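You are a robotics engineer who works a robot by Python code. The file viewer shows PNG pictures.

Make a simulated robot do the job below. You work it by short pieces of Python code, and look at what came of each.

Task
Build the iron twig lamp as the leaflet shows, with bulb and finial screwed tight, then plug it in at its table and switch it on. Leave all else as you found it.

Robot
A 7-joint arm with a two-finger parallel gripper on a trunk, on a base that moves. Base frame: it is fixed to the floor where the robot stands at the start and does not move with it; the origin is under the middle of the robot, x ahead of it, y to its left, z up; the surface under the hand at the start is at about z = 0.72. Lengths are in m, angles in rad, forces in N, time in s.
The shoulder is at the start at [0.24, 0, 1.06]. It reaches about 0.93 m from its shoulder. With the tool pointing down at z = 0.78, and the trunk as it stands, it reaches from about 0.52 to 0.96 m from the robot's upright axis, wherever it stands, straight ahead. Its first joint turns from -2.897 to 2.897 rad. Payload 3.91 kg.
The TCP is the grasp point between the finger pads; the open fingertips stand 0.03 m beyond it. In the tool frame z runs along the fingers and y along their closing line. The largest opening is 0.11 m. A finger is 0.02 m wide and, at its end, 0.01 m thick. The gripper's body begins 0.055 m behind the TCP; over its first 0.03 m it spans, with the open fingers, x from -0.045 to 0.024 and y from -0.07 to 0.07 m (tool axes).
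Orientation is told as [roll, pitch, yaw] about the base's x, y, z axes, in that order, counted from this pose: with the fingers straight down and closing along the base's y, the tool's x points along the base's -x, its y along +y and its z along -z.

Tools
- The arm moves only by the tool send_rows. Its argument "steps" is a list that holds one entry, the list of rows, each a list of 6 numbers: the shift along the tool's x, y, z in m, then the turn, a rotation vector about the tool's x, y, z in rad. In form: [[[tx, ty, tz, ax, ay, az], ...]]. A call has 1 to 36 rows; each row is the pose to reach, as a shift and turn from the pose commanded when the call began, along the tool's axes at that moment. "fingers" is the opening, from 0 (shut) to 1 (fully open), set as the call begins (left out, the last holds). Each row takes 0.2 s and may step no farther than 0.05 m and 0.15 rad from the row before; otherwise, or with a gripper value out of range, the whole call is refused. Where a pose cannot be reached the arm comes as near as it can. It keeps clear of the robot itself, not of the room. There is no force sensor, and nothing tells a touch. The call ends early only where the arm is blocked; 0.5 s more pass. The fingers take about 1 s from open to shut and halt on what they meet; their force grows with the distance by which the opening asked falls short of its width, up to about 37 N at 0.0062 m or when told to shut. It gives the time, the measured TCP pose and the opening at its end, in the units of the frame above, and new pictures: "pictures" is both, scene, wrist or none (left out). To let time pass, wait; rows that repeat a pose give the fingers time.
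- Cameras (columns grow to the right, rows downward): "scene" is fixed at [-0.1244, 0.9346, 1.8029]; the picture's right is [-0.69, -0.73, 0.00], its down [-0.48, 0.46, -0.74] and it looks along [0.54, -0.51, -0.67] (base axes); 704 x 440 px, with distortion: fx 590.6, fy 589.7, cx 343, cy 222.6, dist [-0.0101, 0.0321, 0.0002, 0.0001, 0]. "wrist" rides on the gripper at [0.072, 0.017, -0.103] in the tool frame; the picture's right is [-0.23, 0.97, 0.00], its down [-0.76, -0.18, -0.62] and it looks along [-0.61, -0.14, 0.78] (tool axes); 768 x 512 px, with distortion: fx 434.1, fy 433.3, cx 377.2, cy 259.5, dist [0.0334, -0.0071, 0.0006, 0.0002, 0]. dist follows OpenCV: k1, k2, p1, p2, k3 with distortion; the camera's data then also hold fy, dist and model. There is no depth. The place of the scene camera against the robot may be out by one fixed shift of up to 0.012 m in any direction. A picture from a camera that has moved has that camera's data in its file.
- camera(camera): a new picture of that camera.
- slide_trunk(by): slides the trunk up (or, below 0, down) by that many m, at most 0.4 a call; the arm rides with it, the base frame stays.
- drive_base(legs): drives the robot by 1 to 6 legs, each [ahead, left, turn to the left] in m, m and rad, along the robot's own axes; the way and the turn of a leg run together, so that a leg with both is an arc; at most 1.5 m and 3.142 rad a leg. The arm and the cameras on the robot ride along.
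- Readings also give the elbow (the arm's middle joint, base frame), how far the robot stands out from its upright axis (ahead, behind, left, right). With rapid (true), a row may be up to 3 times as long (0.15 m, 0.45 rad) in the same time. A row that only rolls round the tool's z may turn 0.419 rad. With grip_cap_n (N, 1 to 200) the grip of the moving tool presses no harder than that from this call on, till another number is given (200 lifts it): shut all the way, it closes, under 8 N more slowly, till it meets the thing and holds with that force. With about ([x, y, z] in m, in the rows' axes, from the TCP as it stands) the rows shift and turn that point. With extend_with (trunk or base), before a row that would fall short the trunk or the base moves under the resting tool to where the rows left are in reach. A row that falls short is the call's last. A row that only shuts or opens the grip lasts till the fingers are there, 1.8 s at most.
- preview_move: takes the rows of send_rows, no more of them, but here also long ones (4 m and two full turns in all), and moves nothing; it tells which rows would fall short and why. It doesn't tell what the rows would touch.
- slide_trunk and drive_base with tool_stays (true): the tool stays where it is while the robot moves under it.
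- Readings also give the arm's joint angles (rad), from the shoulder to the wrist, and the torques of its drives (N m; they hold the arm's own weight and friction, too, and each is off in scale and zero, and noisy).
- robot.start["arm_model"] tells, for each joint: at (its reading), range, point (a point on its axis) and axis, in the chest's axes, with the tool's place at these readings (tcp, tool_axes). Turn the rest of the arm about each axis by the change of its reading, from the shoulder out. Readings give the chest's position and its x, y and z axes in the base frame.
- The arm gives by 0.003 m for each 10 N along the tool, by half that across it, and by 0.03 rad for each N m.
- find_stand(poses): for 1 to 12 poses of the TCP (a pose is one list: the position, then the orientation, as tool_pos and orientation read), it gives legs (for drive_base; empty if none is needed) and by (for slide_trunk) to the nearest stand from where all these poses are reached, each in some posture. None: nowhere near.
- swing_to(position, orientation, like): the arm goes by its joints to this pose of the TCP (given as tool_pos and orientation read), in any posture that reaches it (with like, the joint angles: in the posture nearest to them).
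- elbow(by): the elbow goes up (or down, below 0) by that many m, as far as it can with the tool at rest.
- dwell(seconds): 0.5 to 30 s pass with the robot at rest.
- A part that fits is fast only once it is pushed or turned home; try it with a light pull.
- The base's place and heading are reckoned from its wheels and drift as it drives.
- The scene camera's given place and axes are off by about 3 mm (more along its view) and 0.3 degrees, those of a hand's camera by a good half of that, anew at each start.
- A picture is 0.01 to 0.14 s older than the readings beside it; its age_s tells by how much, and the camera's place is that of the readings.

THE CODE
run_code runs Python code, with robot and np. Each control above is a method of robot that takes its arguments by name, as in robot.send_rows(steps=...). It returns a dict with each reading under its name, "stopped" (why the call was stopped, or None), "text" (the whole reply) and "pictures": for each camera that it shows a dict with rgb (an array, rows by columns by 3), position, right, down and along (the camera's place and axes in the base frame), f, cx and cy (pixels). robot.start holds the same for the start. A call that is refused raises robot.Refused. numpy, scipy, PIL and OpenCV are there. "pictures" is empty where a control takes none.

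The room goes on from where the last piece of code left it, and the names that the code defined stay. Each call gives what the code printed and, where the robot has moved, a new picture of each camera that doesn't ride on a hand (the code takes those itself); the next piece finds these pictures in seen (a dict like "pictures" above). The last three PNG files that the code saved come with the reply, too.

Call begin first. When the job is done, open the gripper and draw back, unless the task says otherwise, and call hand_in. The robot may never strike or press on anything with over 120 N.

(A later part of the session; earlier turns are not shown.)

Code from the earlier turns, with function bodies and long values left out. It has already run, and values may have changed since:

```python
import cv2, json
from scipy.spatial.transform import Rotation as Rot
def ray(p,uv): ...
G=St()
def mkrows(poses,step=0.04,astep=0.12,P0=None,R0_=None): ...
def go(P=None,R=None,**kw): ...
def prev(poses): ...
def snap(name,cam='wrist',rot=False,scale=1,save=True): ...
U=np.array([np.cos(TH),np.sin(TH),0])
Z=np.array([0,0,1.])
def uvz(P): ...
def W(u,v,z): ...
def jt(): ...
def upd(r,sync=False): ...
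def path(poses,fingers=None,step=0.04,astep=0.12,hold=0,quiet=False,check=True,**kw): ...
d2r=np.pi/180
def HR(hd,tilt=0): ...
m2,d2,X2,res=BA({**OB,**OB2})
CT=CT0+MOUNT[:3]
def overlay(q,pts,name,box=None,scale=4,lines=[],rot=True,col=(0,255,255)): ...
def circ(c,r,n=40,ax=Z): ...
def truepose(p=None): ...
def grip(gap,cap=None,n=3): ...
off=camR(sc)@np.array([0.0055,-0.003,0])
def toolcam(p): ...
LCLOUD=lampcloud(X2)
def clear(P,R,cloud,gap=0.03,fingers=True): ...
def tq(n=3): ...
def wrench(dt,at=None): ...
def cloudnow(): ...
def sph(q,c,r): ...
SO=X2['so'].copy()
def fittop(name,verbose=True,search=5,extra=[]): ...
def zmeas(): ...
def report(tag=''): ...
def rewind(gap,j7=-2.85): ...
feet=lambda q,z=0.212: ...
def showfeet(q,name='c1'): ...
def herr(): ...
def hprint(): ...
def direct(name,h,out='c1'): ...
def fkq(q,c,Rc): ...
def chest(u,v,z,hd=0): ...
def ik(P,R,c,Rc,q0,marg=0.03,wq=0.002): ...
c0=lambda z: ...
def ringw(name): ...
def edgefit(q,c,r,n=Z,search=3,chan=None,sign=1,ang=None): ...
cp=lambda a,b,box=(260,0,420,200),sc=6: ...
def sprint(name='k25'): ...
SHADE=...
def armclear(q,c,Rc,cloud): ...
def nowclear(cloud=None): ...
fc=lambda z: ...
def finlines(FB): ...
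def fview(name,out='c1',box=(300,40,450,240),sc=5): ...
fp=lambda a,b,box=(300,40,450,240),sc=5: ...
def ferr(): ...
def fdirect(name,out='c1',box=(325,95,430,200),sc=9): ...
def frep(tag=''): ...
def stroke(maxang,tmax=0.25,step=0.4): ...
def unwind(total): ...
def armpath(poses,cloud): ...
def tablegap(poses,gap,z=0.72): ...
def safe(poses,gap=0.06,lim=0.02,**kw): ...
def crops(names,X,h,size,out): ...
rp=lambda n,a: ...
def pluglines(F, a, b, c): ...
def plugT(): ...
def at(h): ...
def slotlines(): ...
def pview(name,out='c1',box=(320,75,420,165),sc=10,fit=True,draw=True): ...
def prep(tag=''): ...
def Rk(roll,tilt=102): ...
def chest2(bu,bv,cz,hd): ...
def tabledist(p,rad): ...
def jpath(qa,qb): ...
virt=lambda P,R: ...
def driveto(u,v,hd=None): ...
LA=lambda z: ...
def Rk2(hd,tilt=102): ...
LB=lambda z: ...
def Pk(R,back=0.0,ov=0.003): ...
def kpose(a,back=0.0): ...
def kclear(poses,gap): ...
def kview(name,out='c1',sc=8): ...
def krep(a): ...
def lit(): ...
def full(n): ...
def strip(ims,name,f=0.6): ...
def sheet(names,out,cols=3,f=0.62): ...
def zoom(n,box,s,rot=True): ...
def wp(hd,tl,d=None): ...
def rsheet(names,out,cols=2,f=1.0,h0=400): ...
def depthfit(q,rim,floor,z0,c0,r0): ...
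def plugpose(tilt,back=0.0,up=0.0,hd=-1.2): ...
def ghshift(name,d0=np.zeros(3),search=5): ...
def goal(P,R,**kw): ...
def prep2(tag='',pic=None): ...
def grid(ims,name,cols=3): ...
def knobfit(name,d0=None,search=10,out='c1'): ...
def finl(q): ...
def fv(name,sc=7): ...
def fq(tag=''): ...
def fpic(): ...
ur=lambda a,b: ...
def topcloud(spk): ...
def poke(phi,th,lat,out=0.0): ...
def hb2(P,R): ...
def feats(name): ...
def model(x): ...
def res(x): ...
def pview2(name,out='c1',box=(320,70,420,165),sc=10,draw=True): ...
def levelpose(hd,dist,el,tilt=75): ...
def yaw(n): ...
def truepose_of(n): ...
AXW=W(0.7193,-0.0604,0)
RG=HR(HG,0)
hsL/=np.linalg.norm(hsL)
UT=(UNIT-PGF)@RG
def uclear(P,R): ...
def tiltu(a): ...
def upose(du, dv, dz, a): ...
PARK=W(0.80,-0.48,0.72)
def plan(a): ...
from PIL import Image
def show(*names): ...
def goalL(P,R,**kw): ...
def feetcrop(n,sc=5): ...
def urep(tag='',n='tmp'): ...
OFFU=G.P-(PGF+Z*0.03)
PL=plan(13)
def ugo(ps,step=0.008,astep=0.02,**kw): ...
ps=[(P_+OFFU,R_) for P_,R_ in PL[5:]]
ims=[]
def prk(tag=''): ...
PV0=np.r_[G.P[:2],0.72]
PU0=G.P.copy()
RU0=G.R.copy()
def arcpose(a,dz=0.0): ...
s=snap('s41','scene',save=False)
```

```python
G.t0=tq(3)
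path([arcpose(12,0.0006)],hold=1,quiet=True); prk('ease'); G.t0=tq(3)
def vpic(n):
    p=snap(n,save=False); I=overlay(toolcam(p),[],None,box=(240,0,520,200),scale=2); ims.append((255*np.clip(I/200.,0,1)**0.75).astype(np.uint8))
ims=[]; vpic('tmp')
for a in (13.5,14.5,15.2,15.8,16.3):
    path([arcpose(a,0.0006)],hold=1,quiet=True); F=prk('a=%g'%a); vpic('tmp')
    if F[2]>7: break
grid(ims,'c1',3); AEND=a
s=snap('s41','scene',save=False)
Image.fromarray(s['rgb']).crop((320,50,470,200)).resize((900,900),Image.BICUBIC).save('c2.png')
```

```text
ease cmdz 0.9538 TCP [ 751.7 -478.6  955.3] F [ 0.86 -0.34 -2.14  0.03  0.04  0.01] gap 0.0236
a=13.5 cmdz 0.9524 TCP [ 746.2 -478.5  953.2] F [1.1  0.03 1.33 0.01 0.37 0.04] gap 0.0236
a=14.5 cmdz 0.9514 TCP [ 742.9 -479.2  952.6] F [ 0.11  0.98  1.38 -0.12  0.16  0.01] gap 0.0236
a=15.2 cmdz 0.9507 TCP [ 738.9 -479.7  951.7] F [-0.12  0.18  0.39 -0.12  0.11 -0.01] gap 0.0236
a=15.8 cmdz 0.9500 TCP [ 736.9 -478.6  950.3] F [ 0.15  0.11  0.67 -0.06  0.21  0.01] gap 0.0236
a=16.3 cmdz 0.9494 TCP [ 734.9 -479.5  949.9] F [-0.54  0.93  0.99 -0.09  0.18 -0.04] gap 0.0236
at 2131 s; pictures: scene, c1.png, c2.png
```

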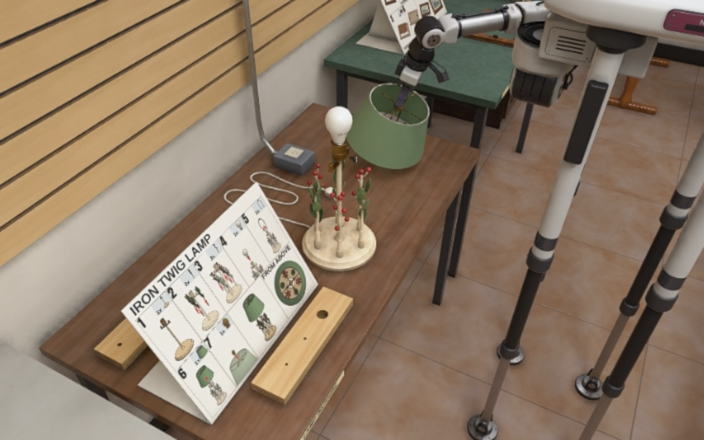

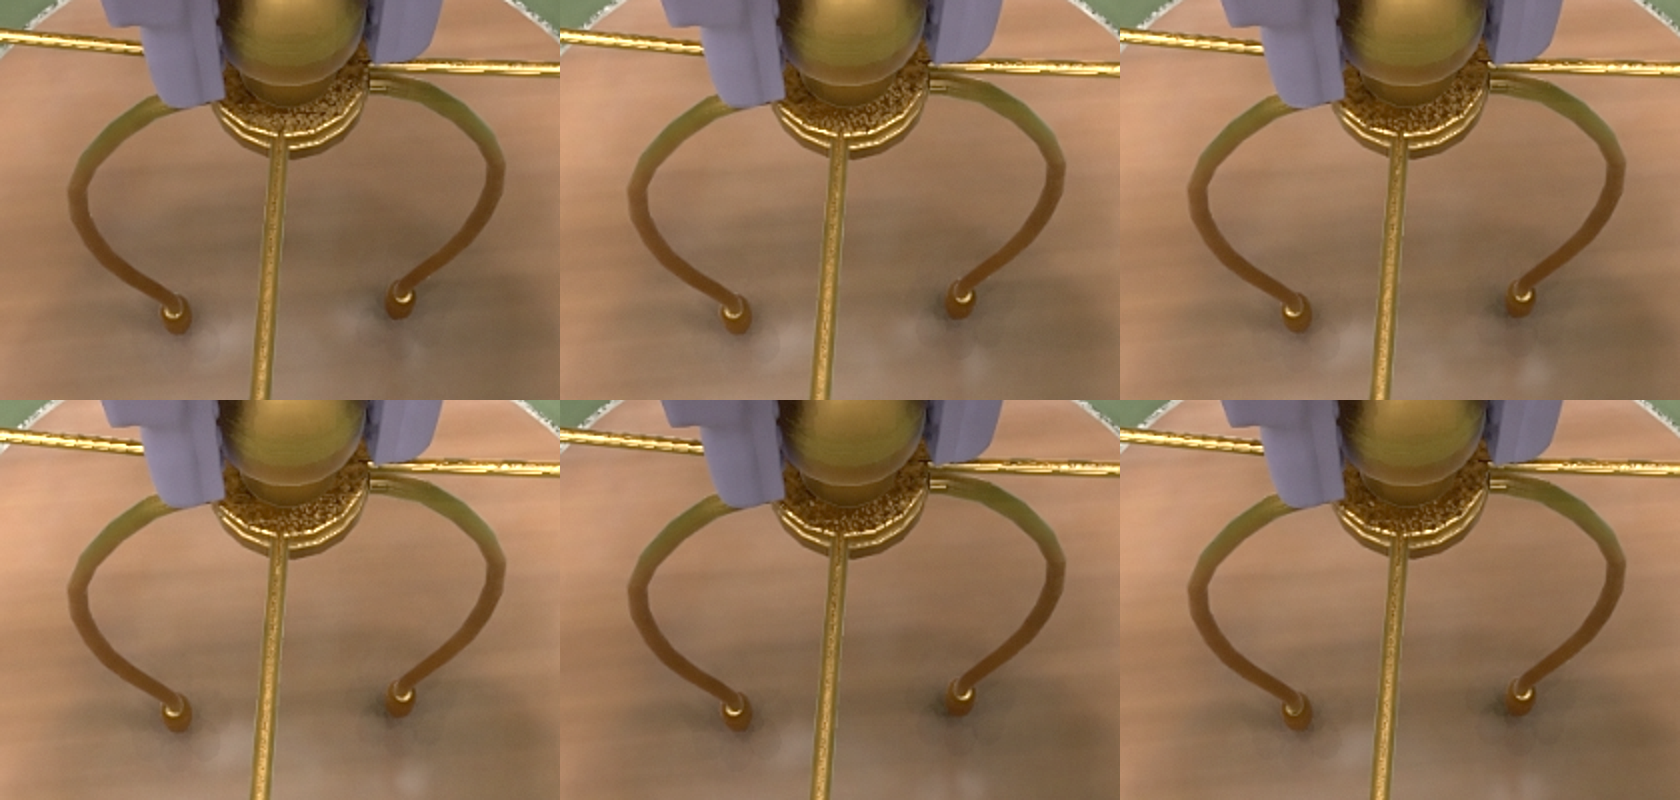

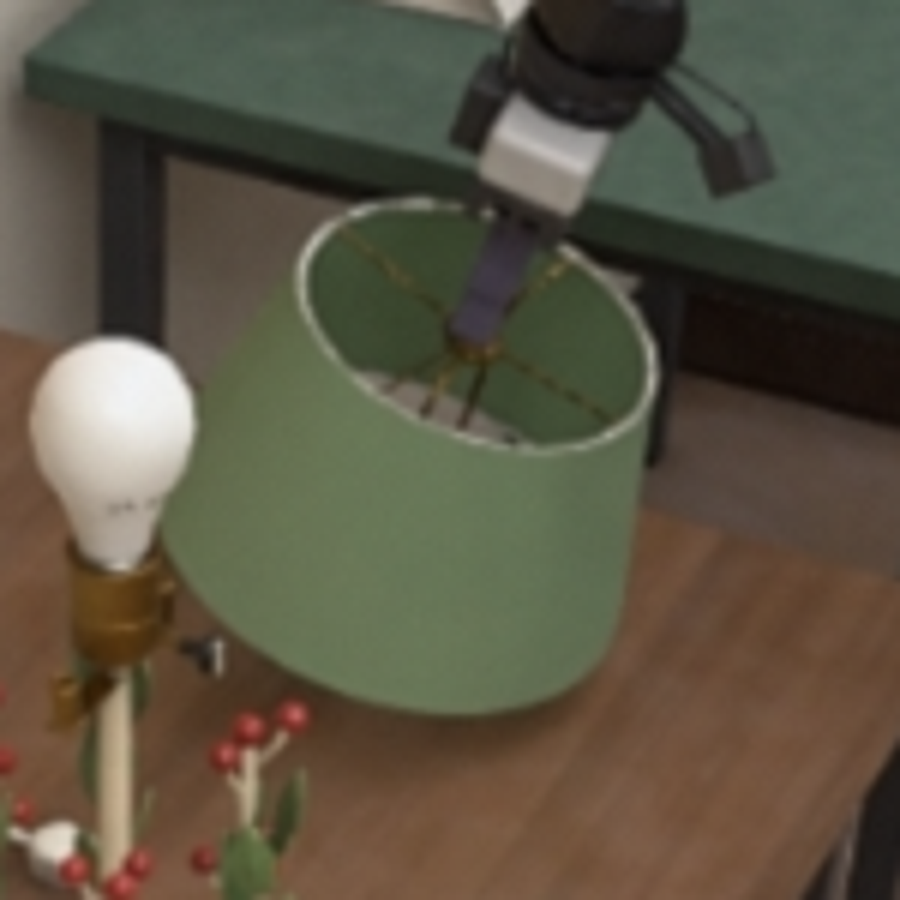

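```python
def track(n0,n1,box):
    a=cv2.cvtColor(G.pics[n0]['rgb'],cv2.COLOR_RGB2GRAY).astype(np.float32); b=cv2.cvtColor(G.pics[n1]['rgb'],cv2.COLOR_RGB2GRAY).astype(np.float32)
    x0,y0,x1,y1=box; T=cv2.resize(a[y0:y1,x0:x1],None,fx=8,fy=8,interpolation=cv2.INTER_CUBIC); m=8
    S=cv2.resize(b[y0-m:y1+m,x0-m:x1+m],None,fx=8,fy=8,interpolation=cv2.INTER_CUBIC)
    r=cv2.matchTemplate(S,T,cv2.TM_CCOEFF_NORMED); _,mx,_,loc=cv2.minMaxLoc(r); return (np.array(loc)/8-m).round(2),round(mx,2)
BL=(422,32,444,58); BR=(308,40,330,66)
snap('ua',save=False); print(track('u10','ua',BL),track('u10','ua',BR))
for a in (16.8,17.3,17.8,18.3,18.8):
    path([arcpose(a,0.0006)],hold=1,quiet=True); F=prk('a=%g'%a); snap('tmp',save=False); l,r=track('ua','tmp',BL),track('ua','tmp',BR); print('   ',l,r)
    if F[2]>6 or (abs(l[0][1])>0.7 and abs(r[0][1])>0.7): break
AEND=a
s=snap('s41','scene',save=False)
Image.fromarray(s['rgb']).crop((320,50,470,200)).resize((900,900),Image.BICUBIC).save('c2.png')
```

```text
(array([-0.62,  2.  ]), 0.73) (array([-0.38,  1.75]), 0.75)
a=16.8 cmdz 0.9488 TCP [ 731.9 -479.3  949.6] F [ 0.72  0.25  0.57 -0.16  0.33 -0.04] gap 0.0236
    (array([-0.25,  0.12]), 0.92) (array([0.  , 0.12]), 0.98)
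a=17.3 cmdz 0.9482 TCP [ 730.3 -479.3  948.8] F [ 0.42  0.77  1.23 -0.19  0.41 -0.1 ] gap 0.0236
    (array([-0.12,  0.12]), 0.98) (array([0., 0.]), 0.98)
a=17.8 cmdz 0.9476 TCP [ 728.8 -479.4  948.8] F [ 0.98 -0.25  1.25 -0.06  0.43  0.02] gap 0.0236
    (array([-0.38, -0.12]), 0.93) (array([0., 0.]), 0.93)
a=18.3 cmdz 0.9469 TCP [ 726.3 -479.1  947.5] F [ 1.19 -0.09  1.09 -0.11  0.47 -0.02] gap 0.0236
    (array([-0.5 , -0.12]), 0.92) (array([-0.12,  0.12]), 0.97)
a=18.8 cmdz 0.9463 TCP [ 724.8 -478.9  946.7] F [ 0.74  0.55  1.4  -0.04  0.53 -0.03] gap 0.0236
    (array([-0.25, -0.12]), 0.83) (array([ 0.12, -0.12]), 0.95)
at 2137 s; pictures: scene, c2.png
```

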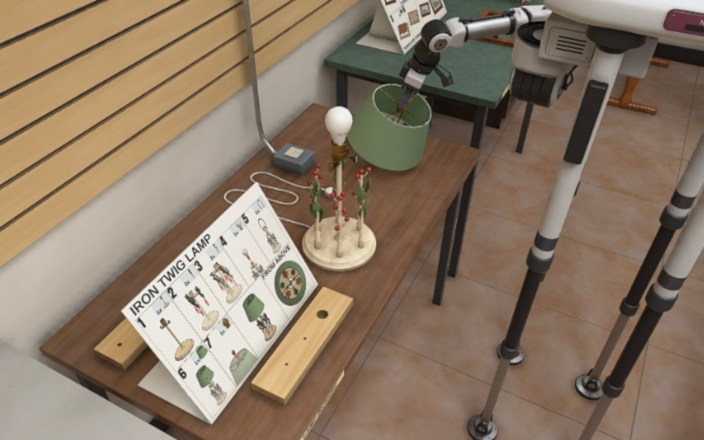

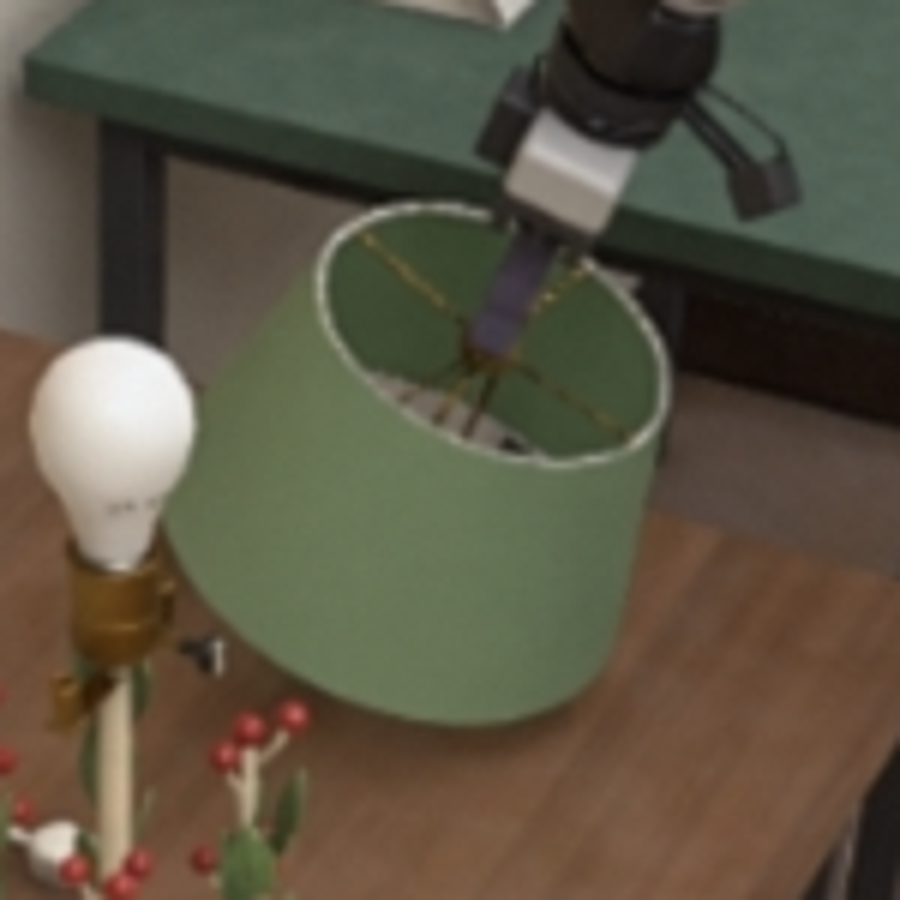

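```python
Pt,Rt=truepose(); Pw=Pt+G.loff
def unitlines(P,R,zb=0.2015,rb=0.126): return [circ(P+R[:,2]*zb,rb,91,R[:,2]),circ(P+R[:,2]*0.0295,0.0905,91,R[:,2])]
s=snap('s41','scene',save=False)
print(off, np.min(unitlines(Pw,Rt)[0][:,2]))
a=overlay(s,[],None,box=(335,70,445,180),scale=7,rot=False,lines=unitlines(Pw+off,Rt))
s0=G.pics['now_s']
b=overlay(s0,[],None,box=(275,50,405,185),scale=6,rot=False,lines=unitlines(AXW+Z*1.2325+off,RG))
o=Image.new('RGB',(1560,810)); o.paste(Image.fromarray(a),(0,0)); o.paste(Image.fromarray(b),(780,0)); o.save('c1.png')
snap('ub',save=False)
rs=[overlay(toolcam(G.pics[n]),[],None,box=(60,0,680,340),scale=1.25 if False else 1) for n in ('u9','ub')]
A=rs[0].astype(int); B=rs[1].astype(int)
Image.fromarray(np.vstack([np.hstack(rs),np.hstack([np.clip(128+(A-B),0,255).astype(np.uint8),((A+B)//2).astype(np.uint8)])])).save('c2.png')
```

```text
[-0.0023 -0.0054  0.0022] 0.7151191541379273
at 2137 s; pictures: c1.png, c2.png
```

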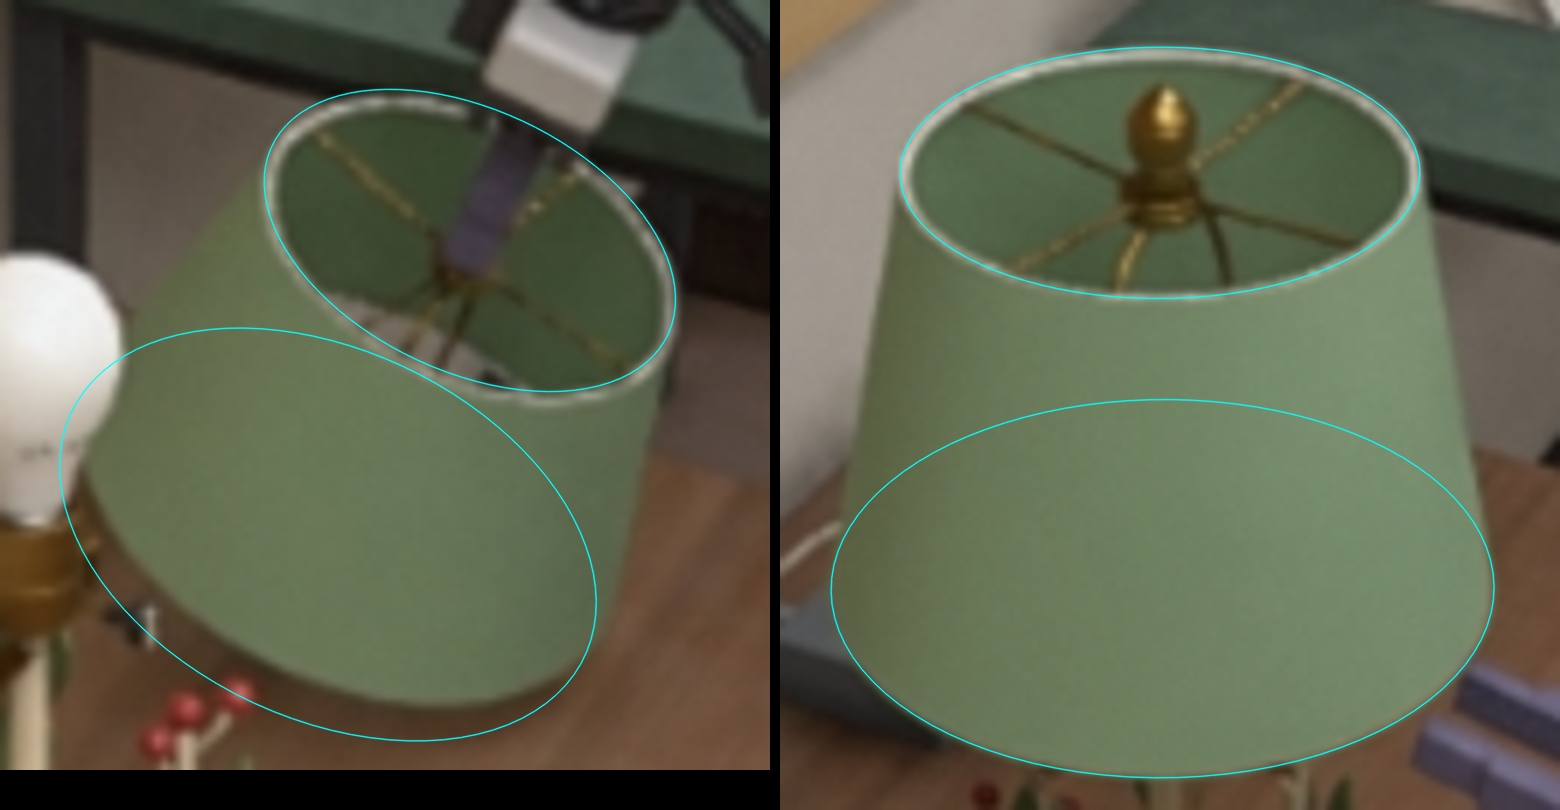

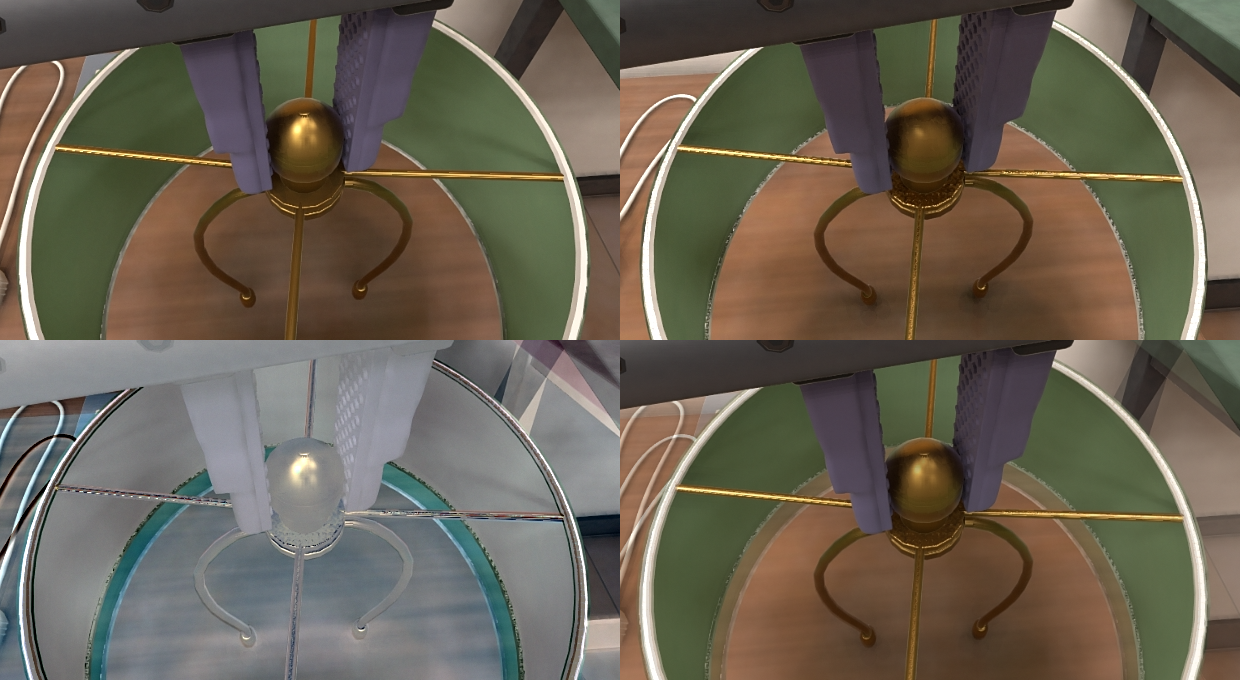

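```python
def ringw(n):
    g=G.pics[n]['rgb'].astype(float); row=g[18:24].mean(0); gr=(row[:,1]>row[:,0])   # green (inside of shade) vs brown table
    i=np.arange(768); L=i[(i>130)&(i<300)&gr].max(); R=i[(i>470)&(i<620)&gr].min(); return R-L
print('u9',ringw('u9'),'u10',ringw('u10'),'u11',ringw('u11'),'ua',ringw('ua'),'ub',ringw('ub'))
ims=[]
for a in (16.5,14,12,10,8,5):
    path([arcpose(a,0.0006)],hold=1,quiet=True,astep=0.02); F=prk('a=%g'%a); n='uc%g'%a; snap(n,save=False); print('    ring',ringw(n),track('ua',n,BL))
    ims.append(overlay(toolcam(G.pics[n]),[],None,box=(110,0,630,280),scale=1))
grid(ims,'c1',3)
```

```text
u9 401 u10 401 u11 415 ua 438 ub 436
a=16.5 cmdz 0.9492 TCP [ 732.7 -479.3  949.3] F [ 0.62 -0.07  1.15 -0.01  0.33  0.04] gap 0.0236
    ring 437 (array([-1.38,  1.5 ]), 0.91)
a=14 cmdz 0.9519 TCP [ 743.1 -480.2  952.3] F [ 0.78  0.02 -0.65 -0.05  0.25  0.  ] gap 0.0236
    ring 434 (array([-0.88,  2.62]), 0.84)
a=12 cmdz 0.9538 TCP [ 751.1 -479.8  953.8] F [-0.47  0.64 -1.58 -0.06  0.01 -0.01] gap 0.0236
    ring 432 (array([-1.  ,  3.38]), 0.81)
a=10 cmdz 0.9554 TCP [ 758.7 -479.2  955.1] F [ 1.14  0.3  -3.21 -0.05  0.22 -0.  ] gap 0.0236
    ring 430 (array([-0.88,  3.38]), 0.77)
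a=8 cmdz 0.9567 TCP [ 767.2 -479.5  957. ] F [-0.68  0.91 -3.09 -0.08 -0.11 -0.03] gap 0.0236
    ring 428 (array([-0.75,  3.62]), 0.76)
a=5 cmdz 0.9581 TCP [ 780.4 -480.3  958.5] F [ 0.37  0.24 -3.36 -0.03  0.03  0.03] gap 0.0236
    ring 431 (array([-0.75,  3.62]), 0.72)
at 2146 s; pictures: scene, c1.png
```

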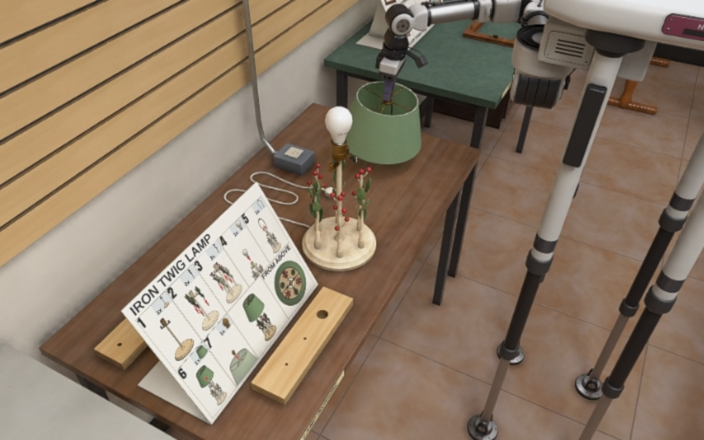

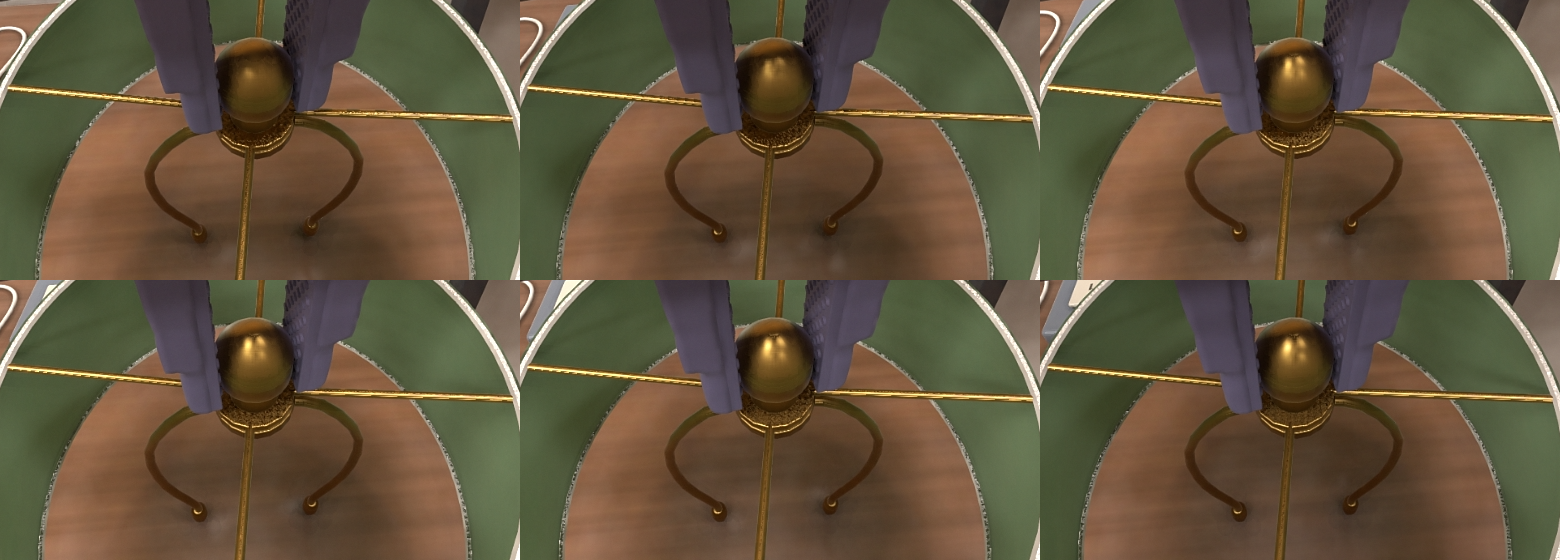

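```python
path([arcpose(2.5,0.001),arcpose(0,0.002),arcpose(0,0.012)],hold=1,quiet=True,astep=0.02,step=0.004); prk('up')
ims=[]
for i,dt in enumerate((0,3,8,20)):
    if dt: upd(robot.dwell(seconds=dt))
    n='ud%d'%i; snap(n,save=False); print(G.r['time'],'ring',ringw(n),track('u9',n,BL),track('u9',n,BR))
    ims.append(overlay(toolcam(G.pics[n]),[],None,box=(110,0,630,280),scale=1))
ims.append(overlay(toolcam(G.pics['u9']),[],None,box=(110,0,630,280),scale=1)); ims.append(overlay(toolcam(G.pics['u10']),[],None,box=(110,0,630,280),scale=1))
grid(ims,'c1',3)
Image.fromarray(np.hstack([overlay(toolcam(G.pics[n]),[],None,box=(315,105,445,250),scale=6) for n in ('u9','ud3')])).save('c2.png')
```

```text
up cmdz 0.9704 TCP [ 800.  -479.6  971.3] F [ -0.87   0.98 -11.44  -0.13  -0.27   0.01] gap 0.0236
2149.1 ring 400 (array([-1.12,  5.38]), 0.97) (array([-0.38,  4.62]), 0.97)
2152.1 ring 399 (array([-1.12,  5.38]), 0.96) (array([-0.38,  4.5 ]), 0.97)
2160.1 ring 399 (array([-1.  ,  5.38]), 0.96) (array([-0.25,  4.38]), 0.96)
2180.1 ring 399 (array([-0.75,  5.25]), 0.97) (array([0., 4.]), 0.97)
at 2180 s; pictures: scene, c1.png, c2.png
```

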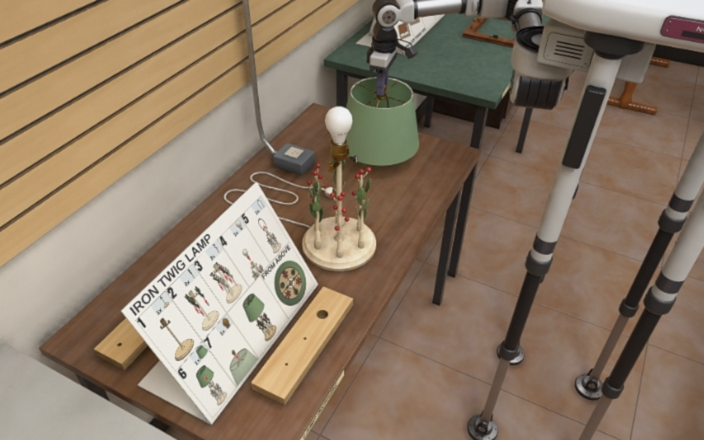

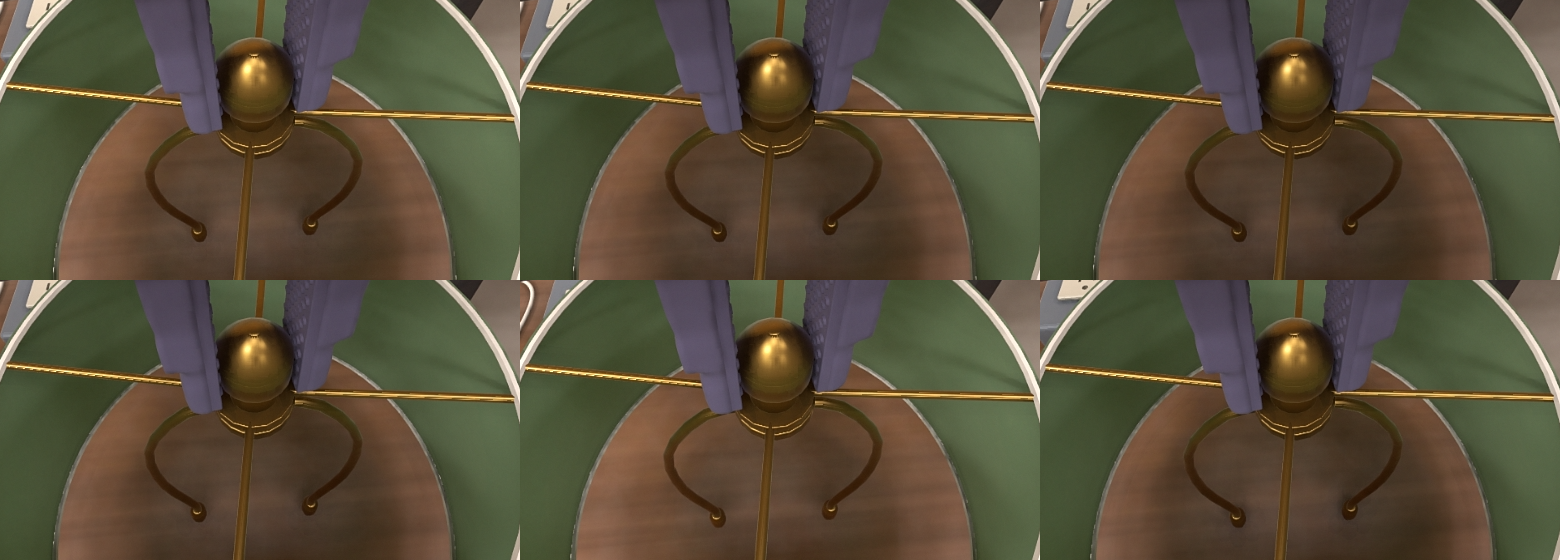

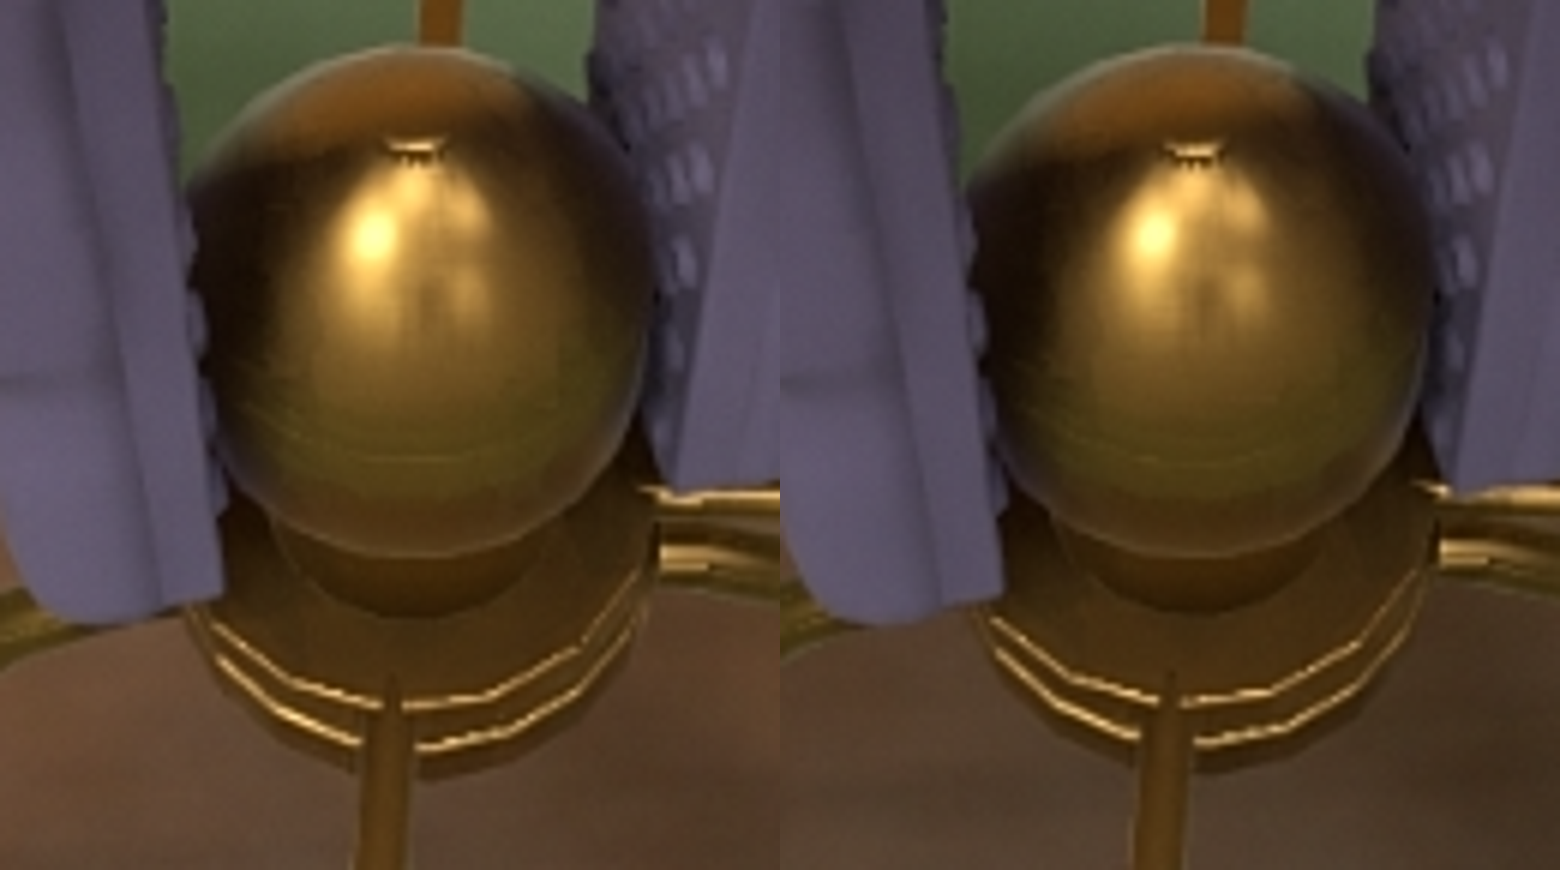

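```python
path([arcpose(0,0.004)],hold=1,quiet=True,step=0.004); G.t0=tq(3)
for dz in (0.003,0.0022,0.0015,0.0009,0.0004):
    path([arcpose(0,dz)],hold=1,quiet=True); F=prk('dz %g'%dz); snap('tmp',save=False); print('    ring',ringw('tmp'))
    if F[2]>0.9: break
PV0=np.r_[G.P[:2],0.72]+U*0.004; PU0=G.P.copy(); snap('ue',save=False)
for a in (3,6,9,12,15,16.5,18):
    path([arcpose(a-1),arcpose(a)],hold=1,quiet=True,astep=0.02); F=prk('a=%g'%a); snap('tmp',save=False); print('    ring',ringw('tmp'),track('ue','tmp',BL),track('ue','tmp',BR))
s=snap('s41','scene',save=False); Pt,Rt=truepose()
overlay(s,[],'c1',box=(335,70,445,180),scale=7,rot=False,lines=unitlines(Pt+G.loff+off,Rt)); snap('uf',rot=True,scale=1.2);
```

```text
dz 0.003 cmdz 0.9614 TCP [ 802.4 -480.2  962.6] F [ 0.22  0.09  0.08 -0.03  0.05  0.01] gap 0.0236
    ring 400
dz 0.0022 cmdz 0.9606 TCP [ 801.4 -479.9  962.3] F [ 0.2   0.07  0.32 -0.01  0.06  0.  ] gap 0.0236
    ring 399
dz 0.0015 cmdz 0.9599 TCP [ 800.4 -479.2  961.1] F [-0.09 -0.03 -0.01  0.02 -0.02 -0.02] gap 0.0236
    ring 399
dz 0.0009 cmdz 0.9593 TCP [ 800.4 -479.2  961.1] F [ 0.83 -0.21  0.36  0.05  0.19 -0.01] gap 0.0236
    ring 399
dz 0.0004 cmdz 0.9588 TCP [ 801.5 -478.9  959.4] F [ 0.9  -0.28  0.42  0.06  0.22 -0.01] gap 0.0236
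    ring 399
a=3 cmdz 0.9583 TCP [ 788.7 -478.8  959.5] F [-0.26  0.08  1.35 -0.04  0.   -0.03] gap 0.0236
    ring 400 (array([0., 0.]), 0.98) (array([ 0.12, -0.12]), 0.97)
a=6 cmdz 0.9571 TCP [ 776.5 -479.4  958.4] F [ 0.96 -0.09  3.3   0.01  0.43  0.01] gap 0.0236
    ring 400 (array([0., 0.]), 0.97) (array([ 0.12, -0.12]), 0.94)
a=9 cmdz 0.9552 TCP [ 765.2 -479.4  956.9] F [ 0.65  0.    3.22 -0.06  0.46 -0.04] gap 0.0236
    ring 400 (array([0., 0.]), 0.96) (array([ 0.  , -0.12]), 0.87)
a=12 cmdz 0.9528 TCP [ 751.7 -479.1  955.1] F [ 1.72 -0.76  6.69  0.13  0.81  0.06] gap 0.0236
    ring 401 (array([0., 0.]), 0.94) (array([ 0.  , -0.12]), 0.85)
a=15 cmdz 0.9496 TCP [ 738.8 -478.2  951.6] F [ 2.43 -0.99  9.33  0.13  1.23  0.03] gap 0.0236
    ring 401 (array([ 0. , -0.5]), 0.82) (array([ 0.  , -0.62]), 0.73)
a=16.5 cmdz 0.9478 TCP [ 732.4 -478.7  950. ] F [ 1.68 -1.   10.13  0.16  1.18  0.02] gap 0.0236
    ring 400 (array([ 0.  , -0.62]), 0.74) (array([ 0.12, -0.62]), 0.7)
a=18 cmdz 0.9459 TCP [ 726.8 -479.8  948.6] F [ 1.43 -1.96 11.72  0.36  1.25  0.15] gap 0.0236
    ring 403 (array([-0.12, -2.62]), 0.83) (array([-0.38, -3.  ]), 0.55)
at 2198 s; pictures: scene, c1.png, uf.png
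```

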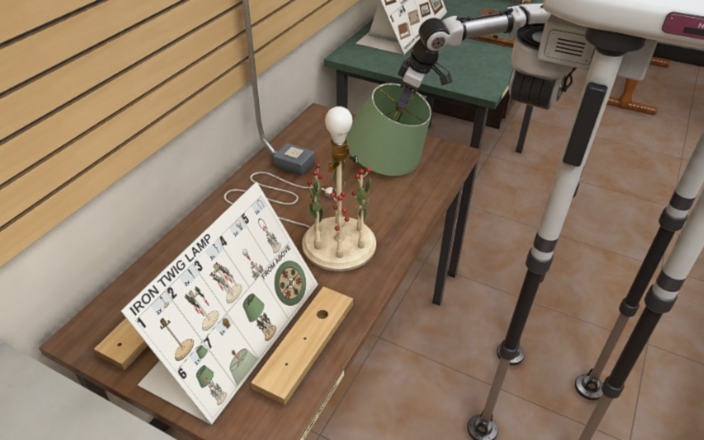

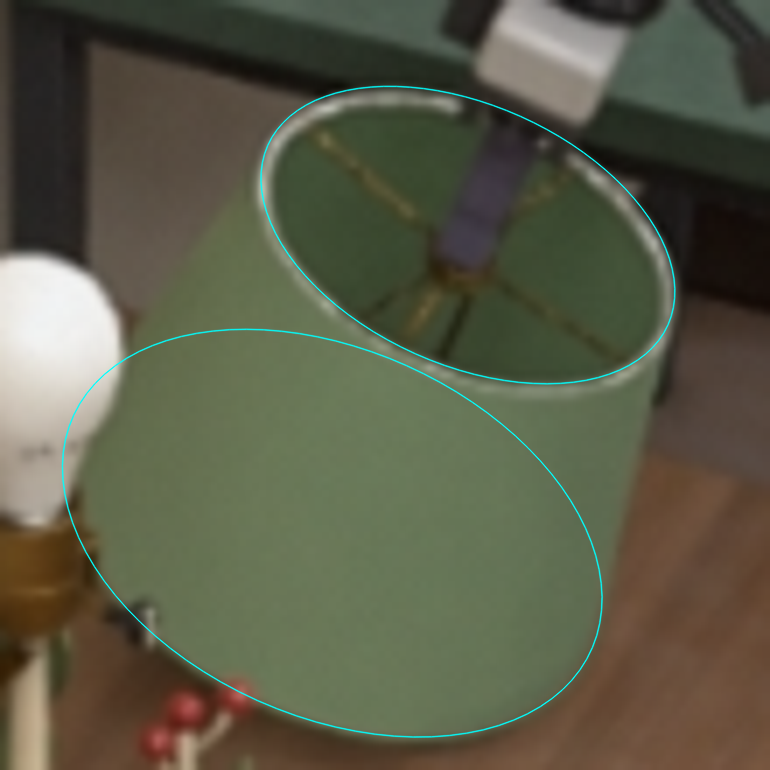

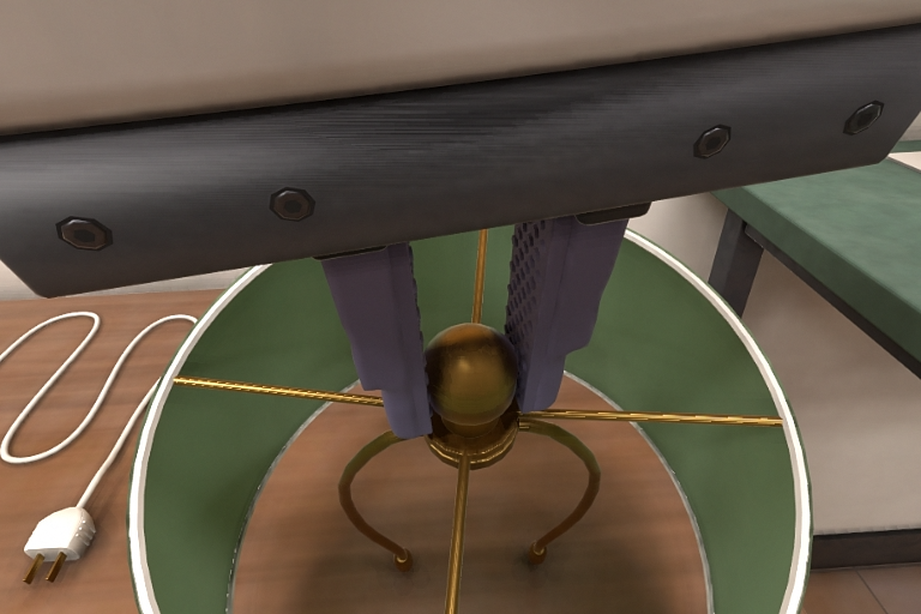

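```python
path([arcpose(17.6,0.0003)],hold=1,quiet=True); prk('back'); snap('tmp',save=False); print(ringw('tmp'),track('ue','tmp',BL),track('ue','tmp',BR))
grip(0.0,cap=3,n=5); snap('tmp',save=False); print(ringw('tmp'),track('ue','tmp',BL),track('ue','tmp',BR))
grip(0.032,n=5); snap('ug',save=False); print(ringw('ug'),track('ue','ug',BL),track('ue','ug',BR))
upd(robot.dwell(seconds=2)); grip(0.045,cap=200,n=3); snap('uh',save=False); print(ringw('uh'),track('ue','uh',BL),track('ue','uh',BR))
PARKED=(G.P.copy(),G.R.copy(),truepose(),G.loff.copy())
Image.fromarray(np.hstack([overlay(toolcam(G.pics[n]),[],None,box=(280,10,480,260),scale=3) for n in ('ue','uh')])).save('c1.png')
```

```text
back cmdz 0.9467 TCP [ 728.3 -478.5  949.2] F [ 3.29 -1.11 12.35  0.26  1.91  0.09] gap 0.0236
404 (array([-0.12, -2.62]), 0.83) (array([-0.5, -3. ]), 0.58)
gap asked 0.0 got 0.0242 None
400 (array([-0.12, -3.62]), 0.68) (array([-0.38, -3.62]), 0.66)
gap asked 0.032 got 0.0325 None
402 (array([ 0.12, -2.75]), 0.78) (array([-0.25, -2.62]), 0.61)
gap asked 0.045 got 0.0457 None
402 (array([ 0.12, -2.75]), 0.78) (array([-0.25, -2.62]), 0.62)
at 2205 s; pictures: scene, c1.png
```

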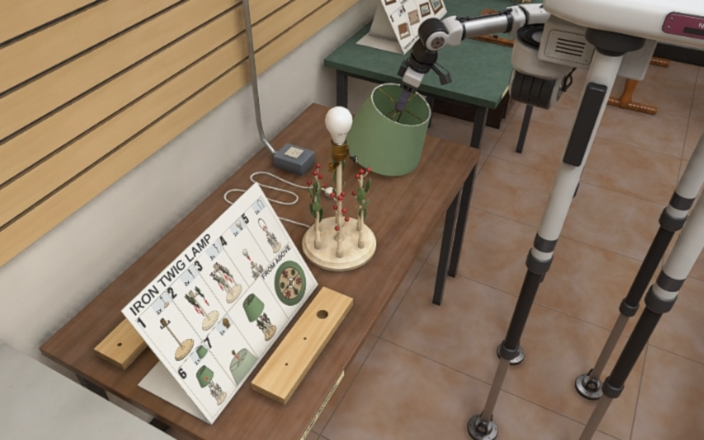

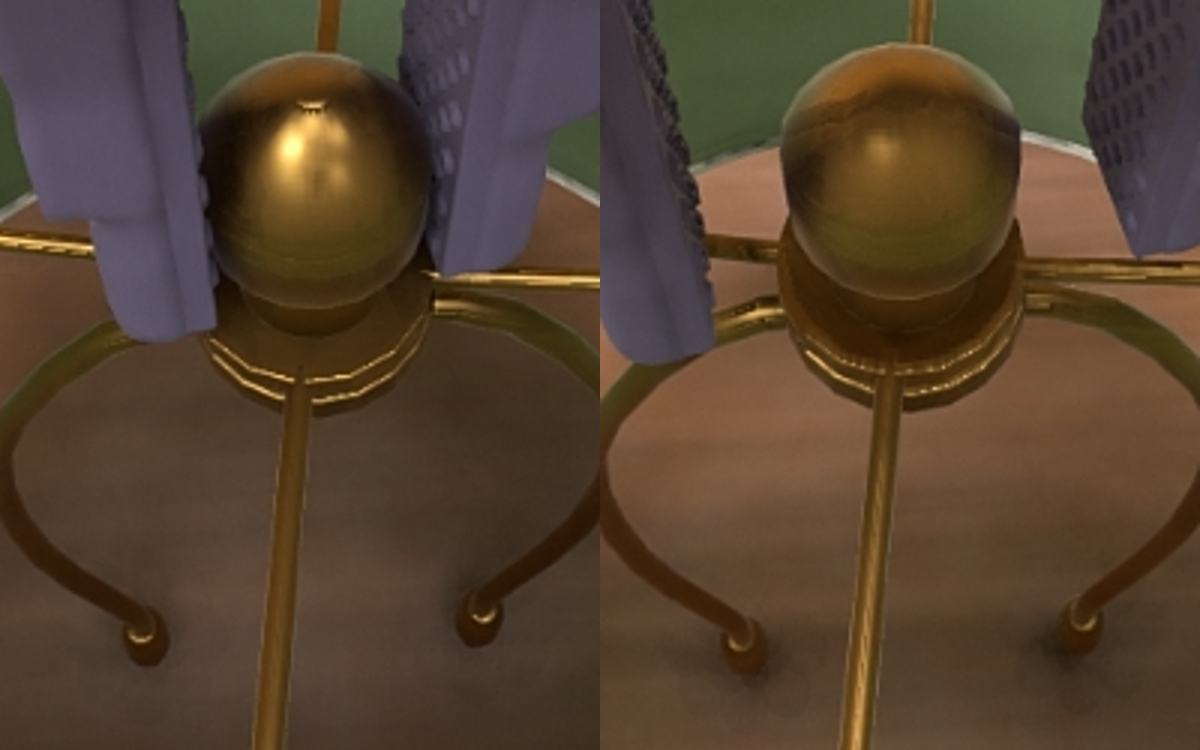

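```python
go(G.P-G.R[:,2]*0.07,step=0.01,quiet=True)
SHADE0=SHADE.copy(); Pp,Rp_=PARKED[2]; SHADE=UT@Rp_.T+Pp+G.loff
print(np.round([LCLOUD[:,2].min(),LCLOUD[:,2].max()],3), uvz(SO))
safe([(W(0.72,-0.42,1.12),HR(8,5)),(W(0.72,-0.25,1.21),RG),(AXW+Z*1.21-G.loff,RG)],gap=0.045,step=0.025,fingers=0.085/0.11,hold=2); jt()
q=fittop('v1'); print(uvz(q['TP']-SO),uvz(q['TP']-truepose()[0])*1000)
overlay(q,[SO],'c1',box=(270,0,490,200),scale=5,lines=[circ(X2['cL'],0.0055),circ(X2['cR'],0.0055),sph(q,AXW+Z*1.1005,0.0296)]);
```

```text
[0.76  1.043] [ 0.72   -0.0607  1.0441]
hand 0.073->0.137 arm 0.260->0.307 table [0.3459 0.3631 0.2692 0.2717 0.3554 0.387 ]
t=2211.7 pos [0.701  0.1831 1.212 ] ori [-0.006 -0.006  0.47 ] gap 0.0852 err mm [-3.  -0.5  2. ] aerr [-0.003 -0.008  0.001] stop None
q [ 0.34   2.018 -1.246  1.745  2.072 -1.784  1.4  ] elbow uvz [ 0.6787 -0.4004  1.3243] roll room [1.571, -4.363]
cL [-0.3 -3.2] 29.0 0.1 23.4 True
cR [-0.1 -3.6] 43.6 0.08 35.9 True
corr [ 1.7  0.6  1.  -0.1 -0.1  1.4] 0.18
[-0.0005 -0.0007  0.1687] [-4.4369 -6.6856  0.9724]
at 2212 s; pictures: scene, c1.png
```

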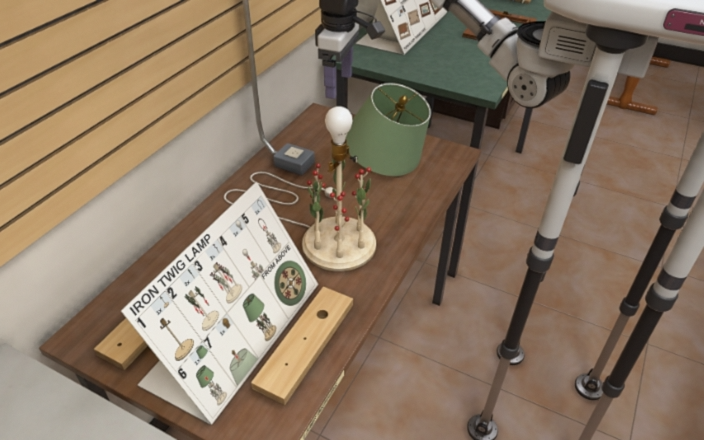

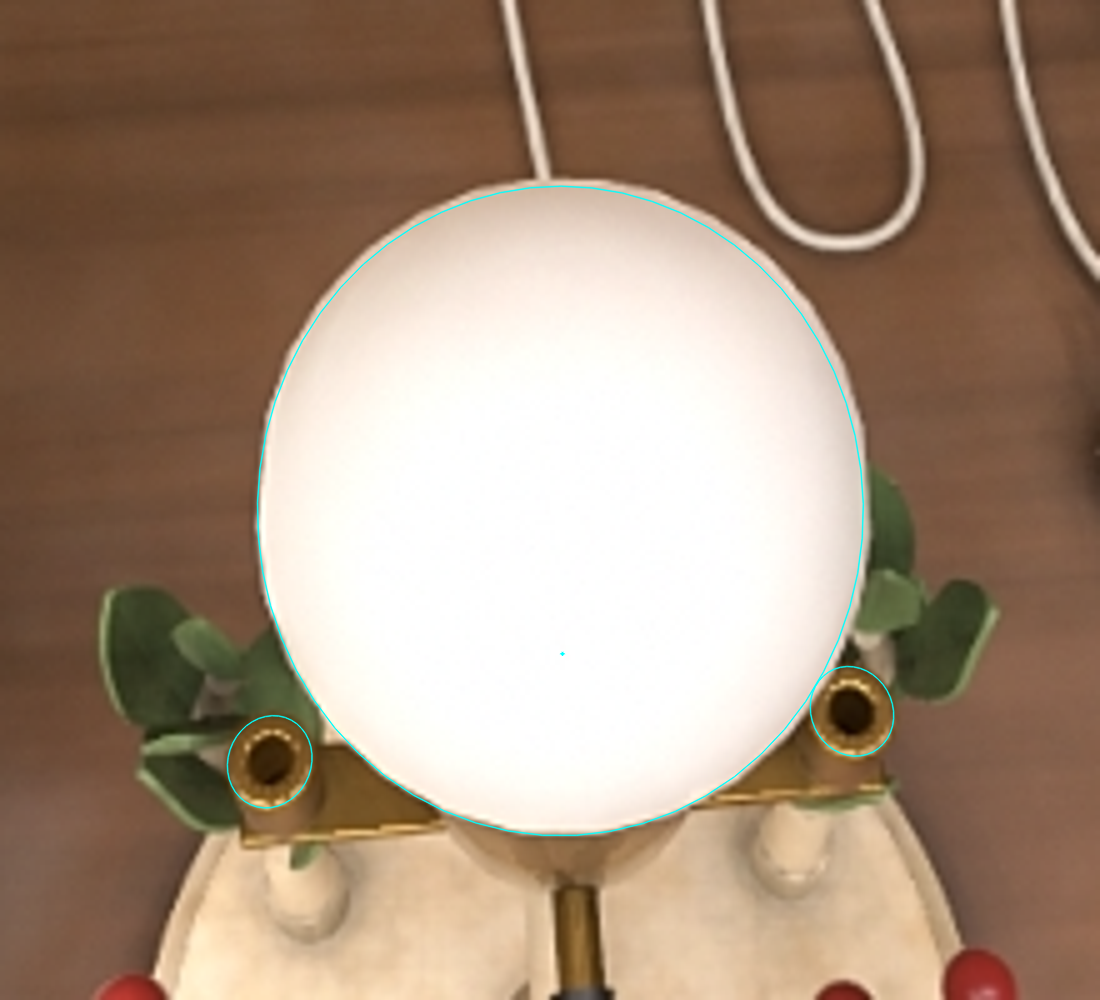

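```python
G.loff=q['TP']-truepose()[0]; G.loff[2]=0.0005
LCLOUD0=LCLOUD.copy(); BULB=np.vstack([circ(AXW+Z*z,r,40) for z,r in [(1.1005+0.03*np.sin(a),0.03*np.cos(a)) for a in np.linspace(-0.6,1.55,12)]+[(1.075,0.022),(1.065,0.018),(1.055,0.015)]])
LCLOUD=np.vstack([LCLOUD0,BULB])
def lookpose(hd,tilt,dist,px=(380,150),T=None):
    T=SO if T is None else T
    R=HR(hd,tilt); d=ray(toolcam(G.pics['v1']),np.array(px,float))[1]; C=T-(R@d)*dist; return (C-R@CT-G.loff,R)
for hd,tl,ds,px in ((60,45,0.2,(380,120)),(60,55,0.2,(380,120)),(75,50,0.2,(380,60)),(45,60,0.19,(380,60)),(70,65,0.19,(380,60)),(70,75,0.19,(380,60))):
    P_,R_=lookpose(hd,tl,ds,px); print(hd,tl,uvz(P_).round(3),'cam',uvz(P_+R_@CT).round(3),round(clear(P_+G.loff,R_,cloudnow(),0.11),3),end=' '); prev([(P_,R_)])
```

```text
60 45 [ 0.699 -0.104  1.103] cam [ 0.621 -0.204  1.126] 0.029 every row is in reach
60 55 [ 0.694 -0.113  1.093] cam [ 0.615 -0.214  1.093] 0.035 would fall short: row 1 (row 1: joint 4 at its end (1 is at the shoulder); short by 0.016 m and 0.14 rad; the last pose is in reach with the trunk moved by -0.1 m; with extend_with the robot looks for a place from which the rows are in reach)
75 50 [ 0.719 -0.107  1.12 ] cam [ 0.669 -0.225  1.131] 0.022 every row is in reach
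45 60 [ 0.691 -0.1    1.107] cam [ 0.589 -0.177  1.096] 0.022 would fall short: row 1 (row 1: joint 4 at its end (1 is at the shoulder); short by 0.024 m and 0.244 rad; the last pose is in reach with the trunk moved by -0.15 m; with extend_with the robot looks for a place from which the rows are in reach)
70 65 [ 0.712 -0.114  1.102] cam [ 0.652 -0.226  1.08 ] 0.024 every row is in reach
70 75 [ 0.709 -0.123  1.09 ] cam [ 0.651 -0.229  1.047] 0.03 would fall short: row 1 (row 1: joint 4 at its end (1 is at the shoulder); short by 0.029 m and 0.332 rad; another posture of the arm reaches the last pose; with extend_with the robot looks for a place from which the rows are in reach)
at 2212 s; pictures: scene
```

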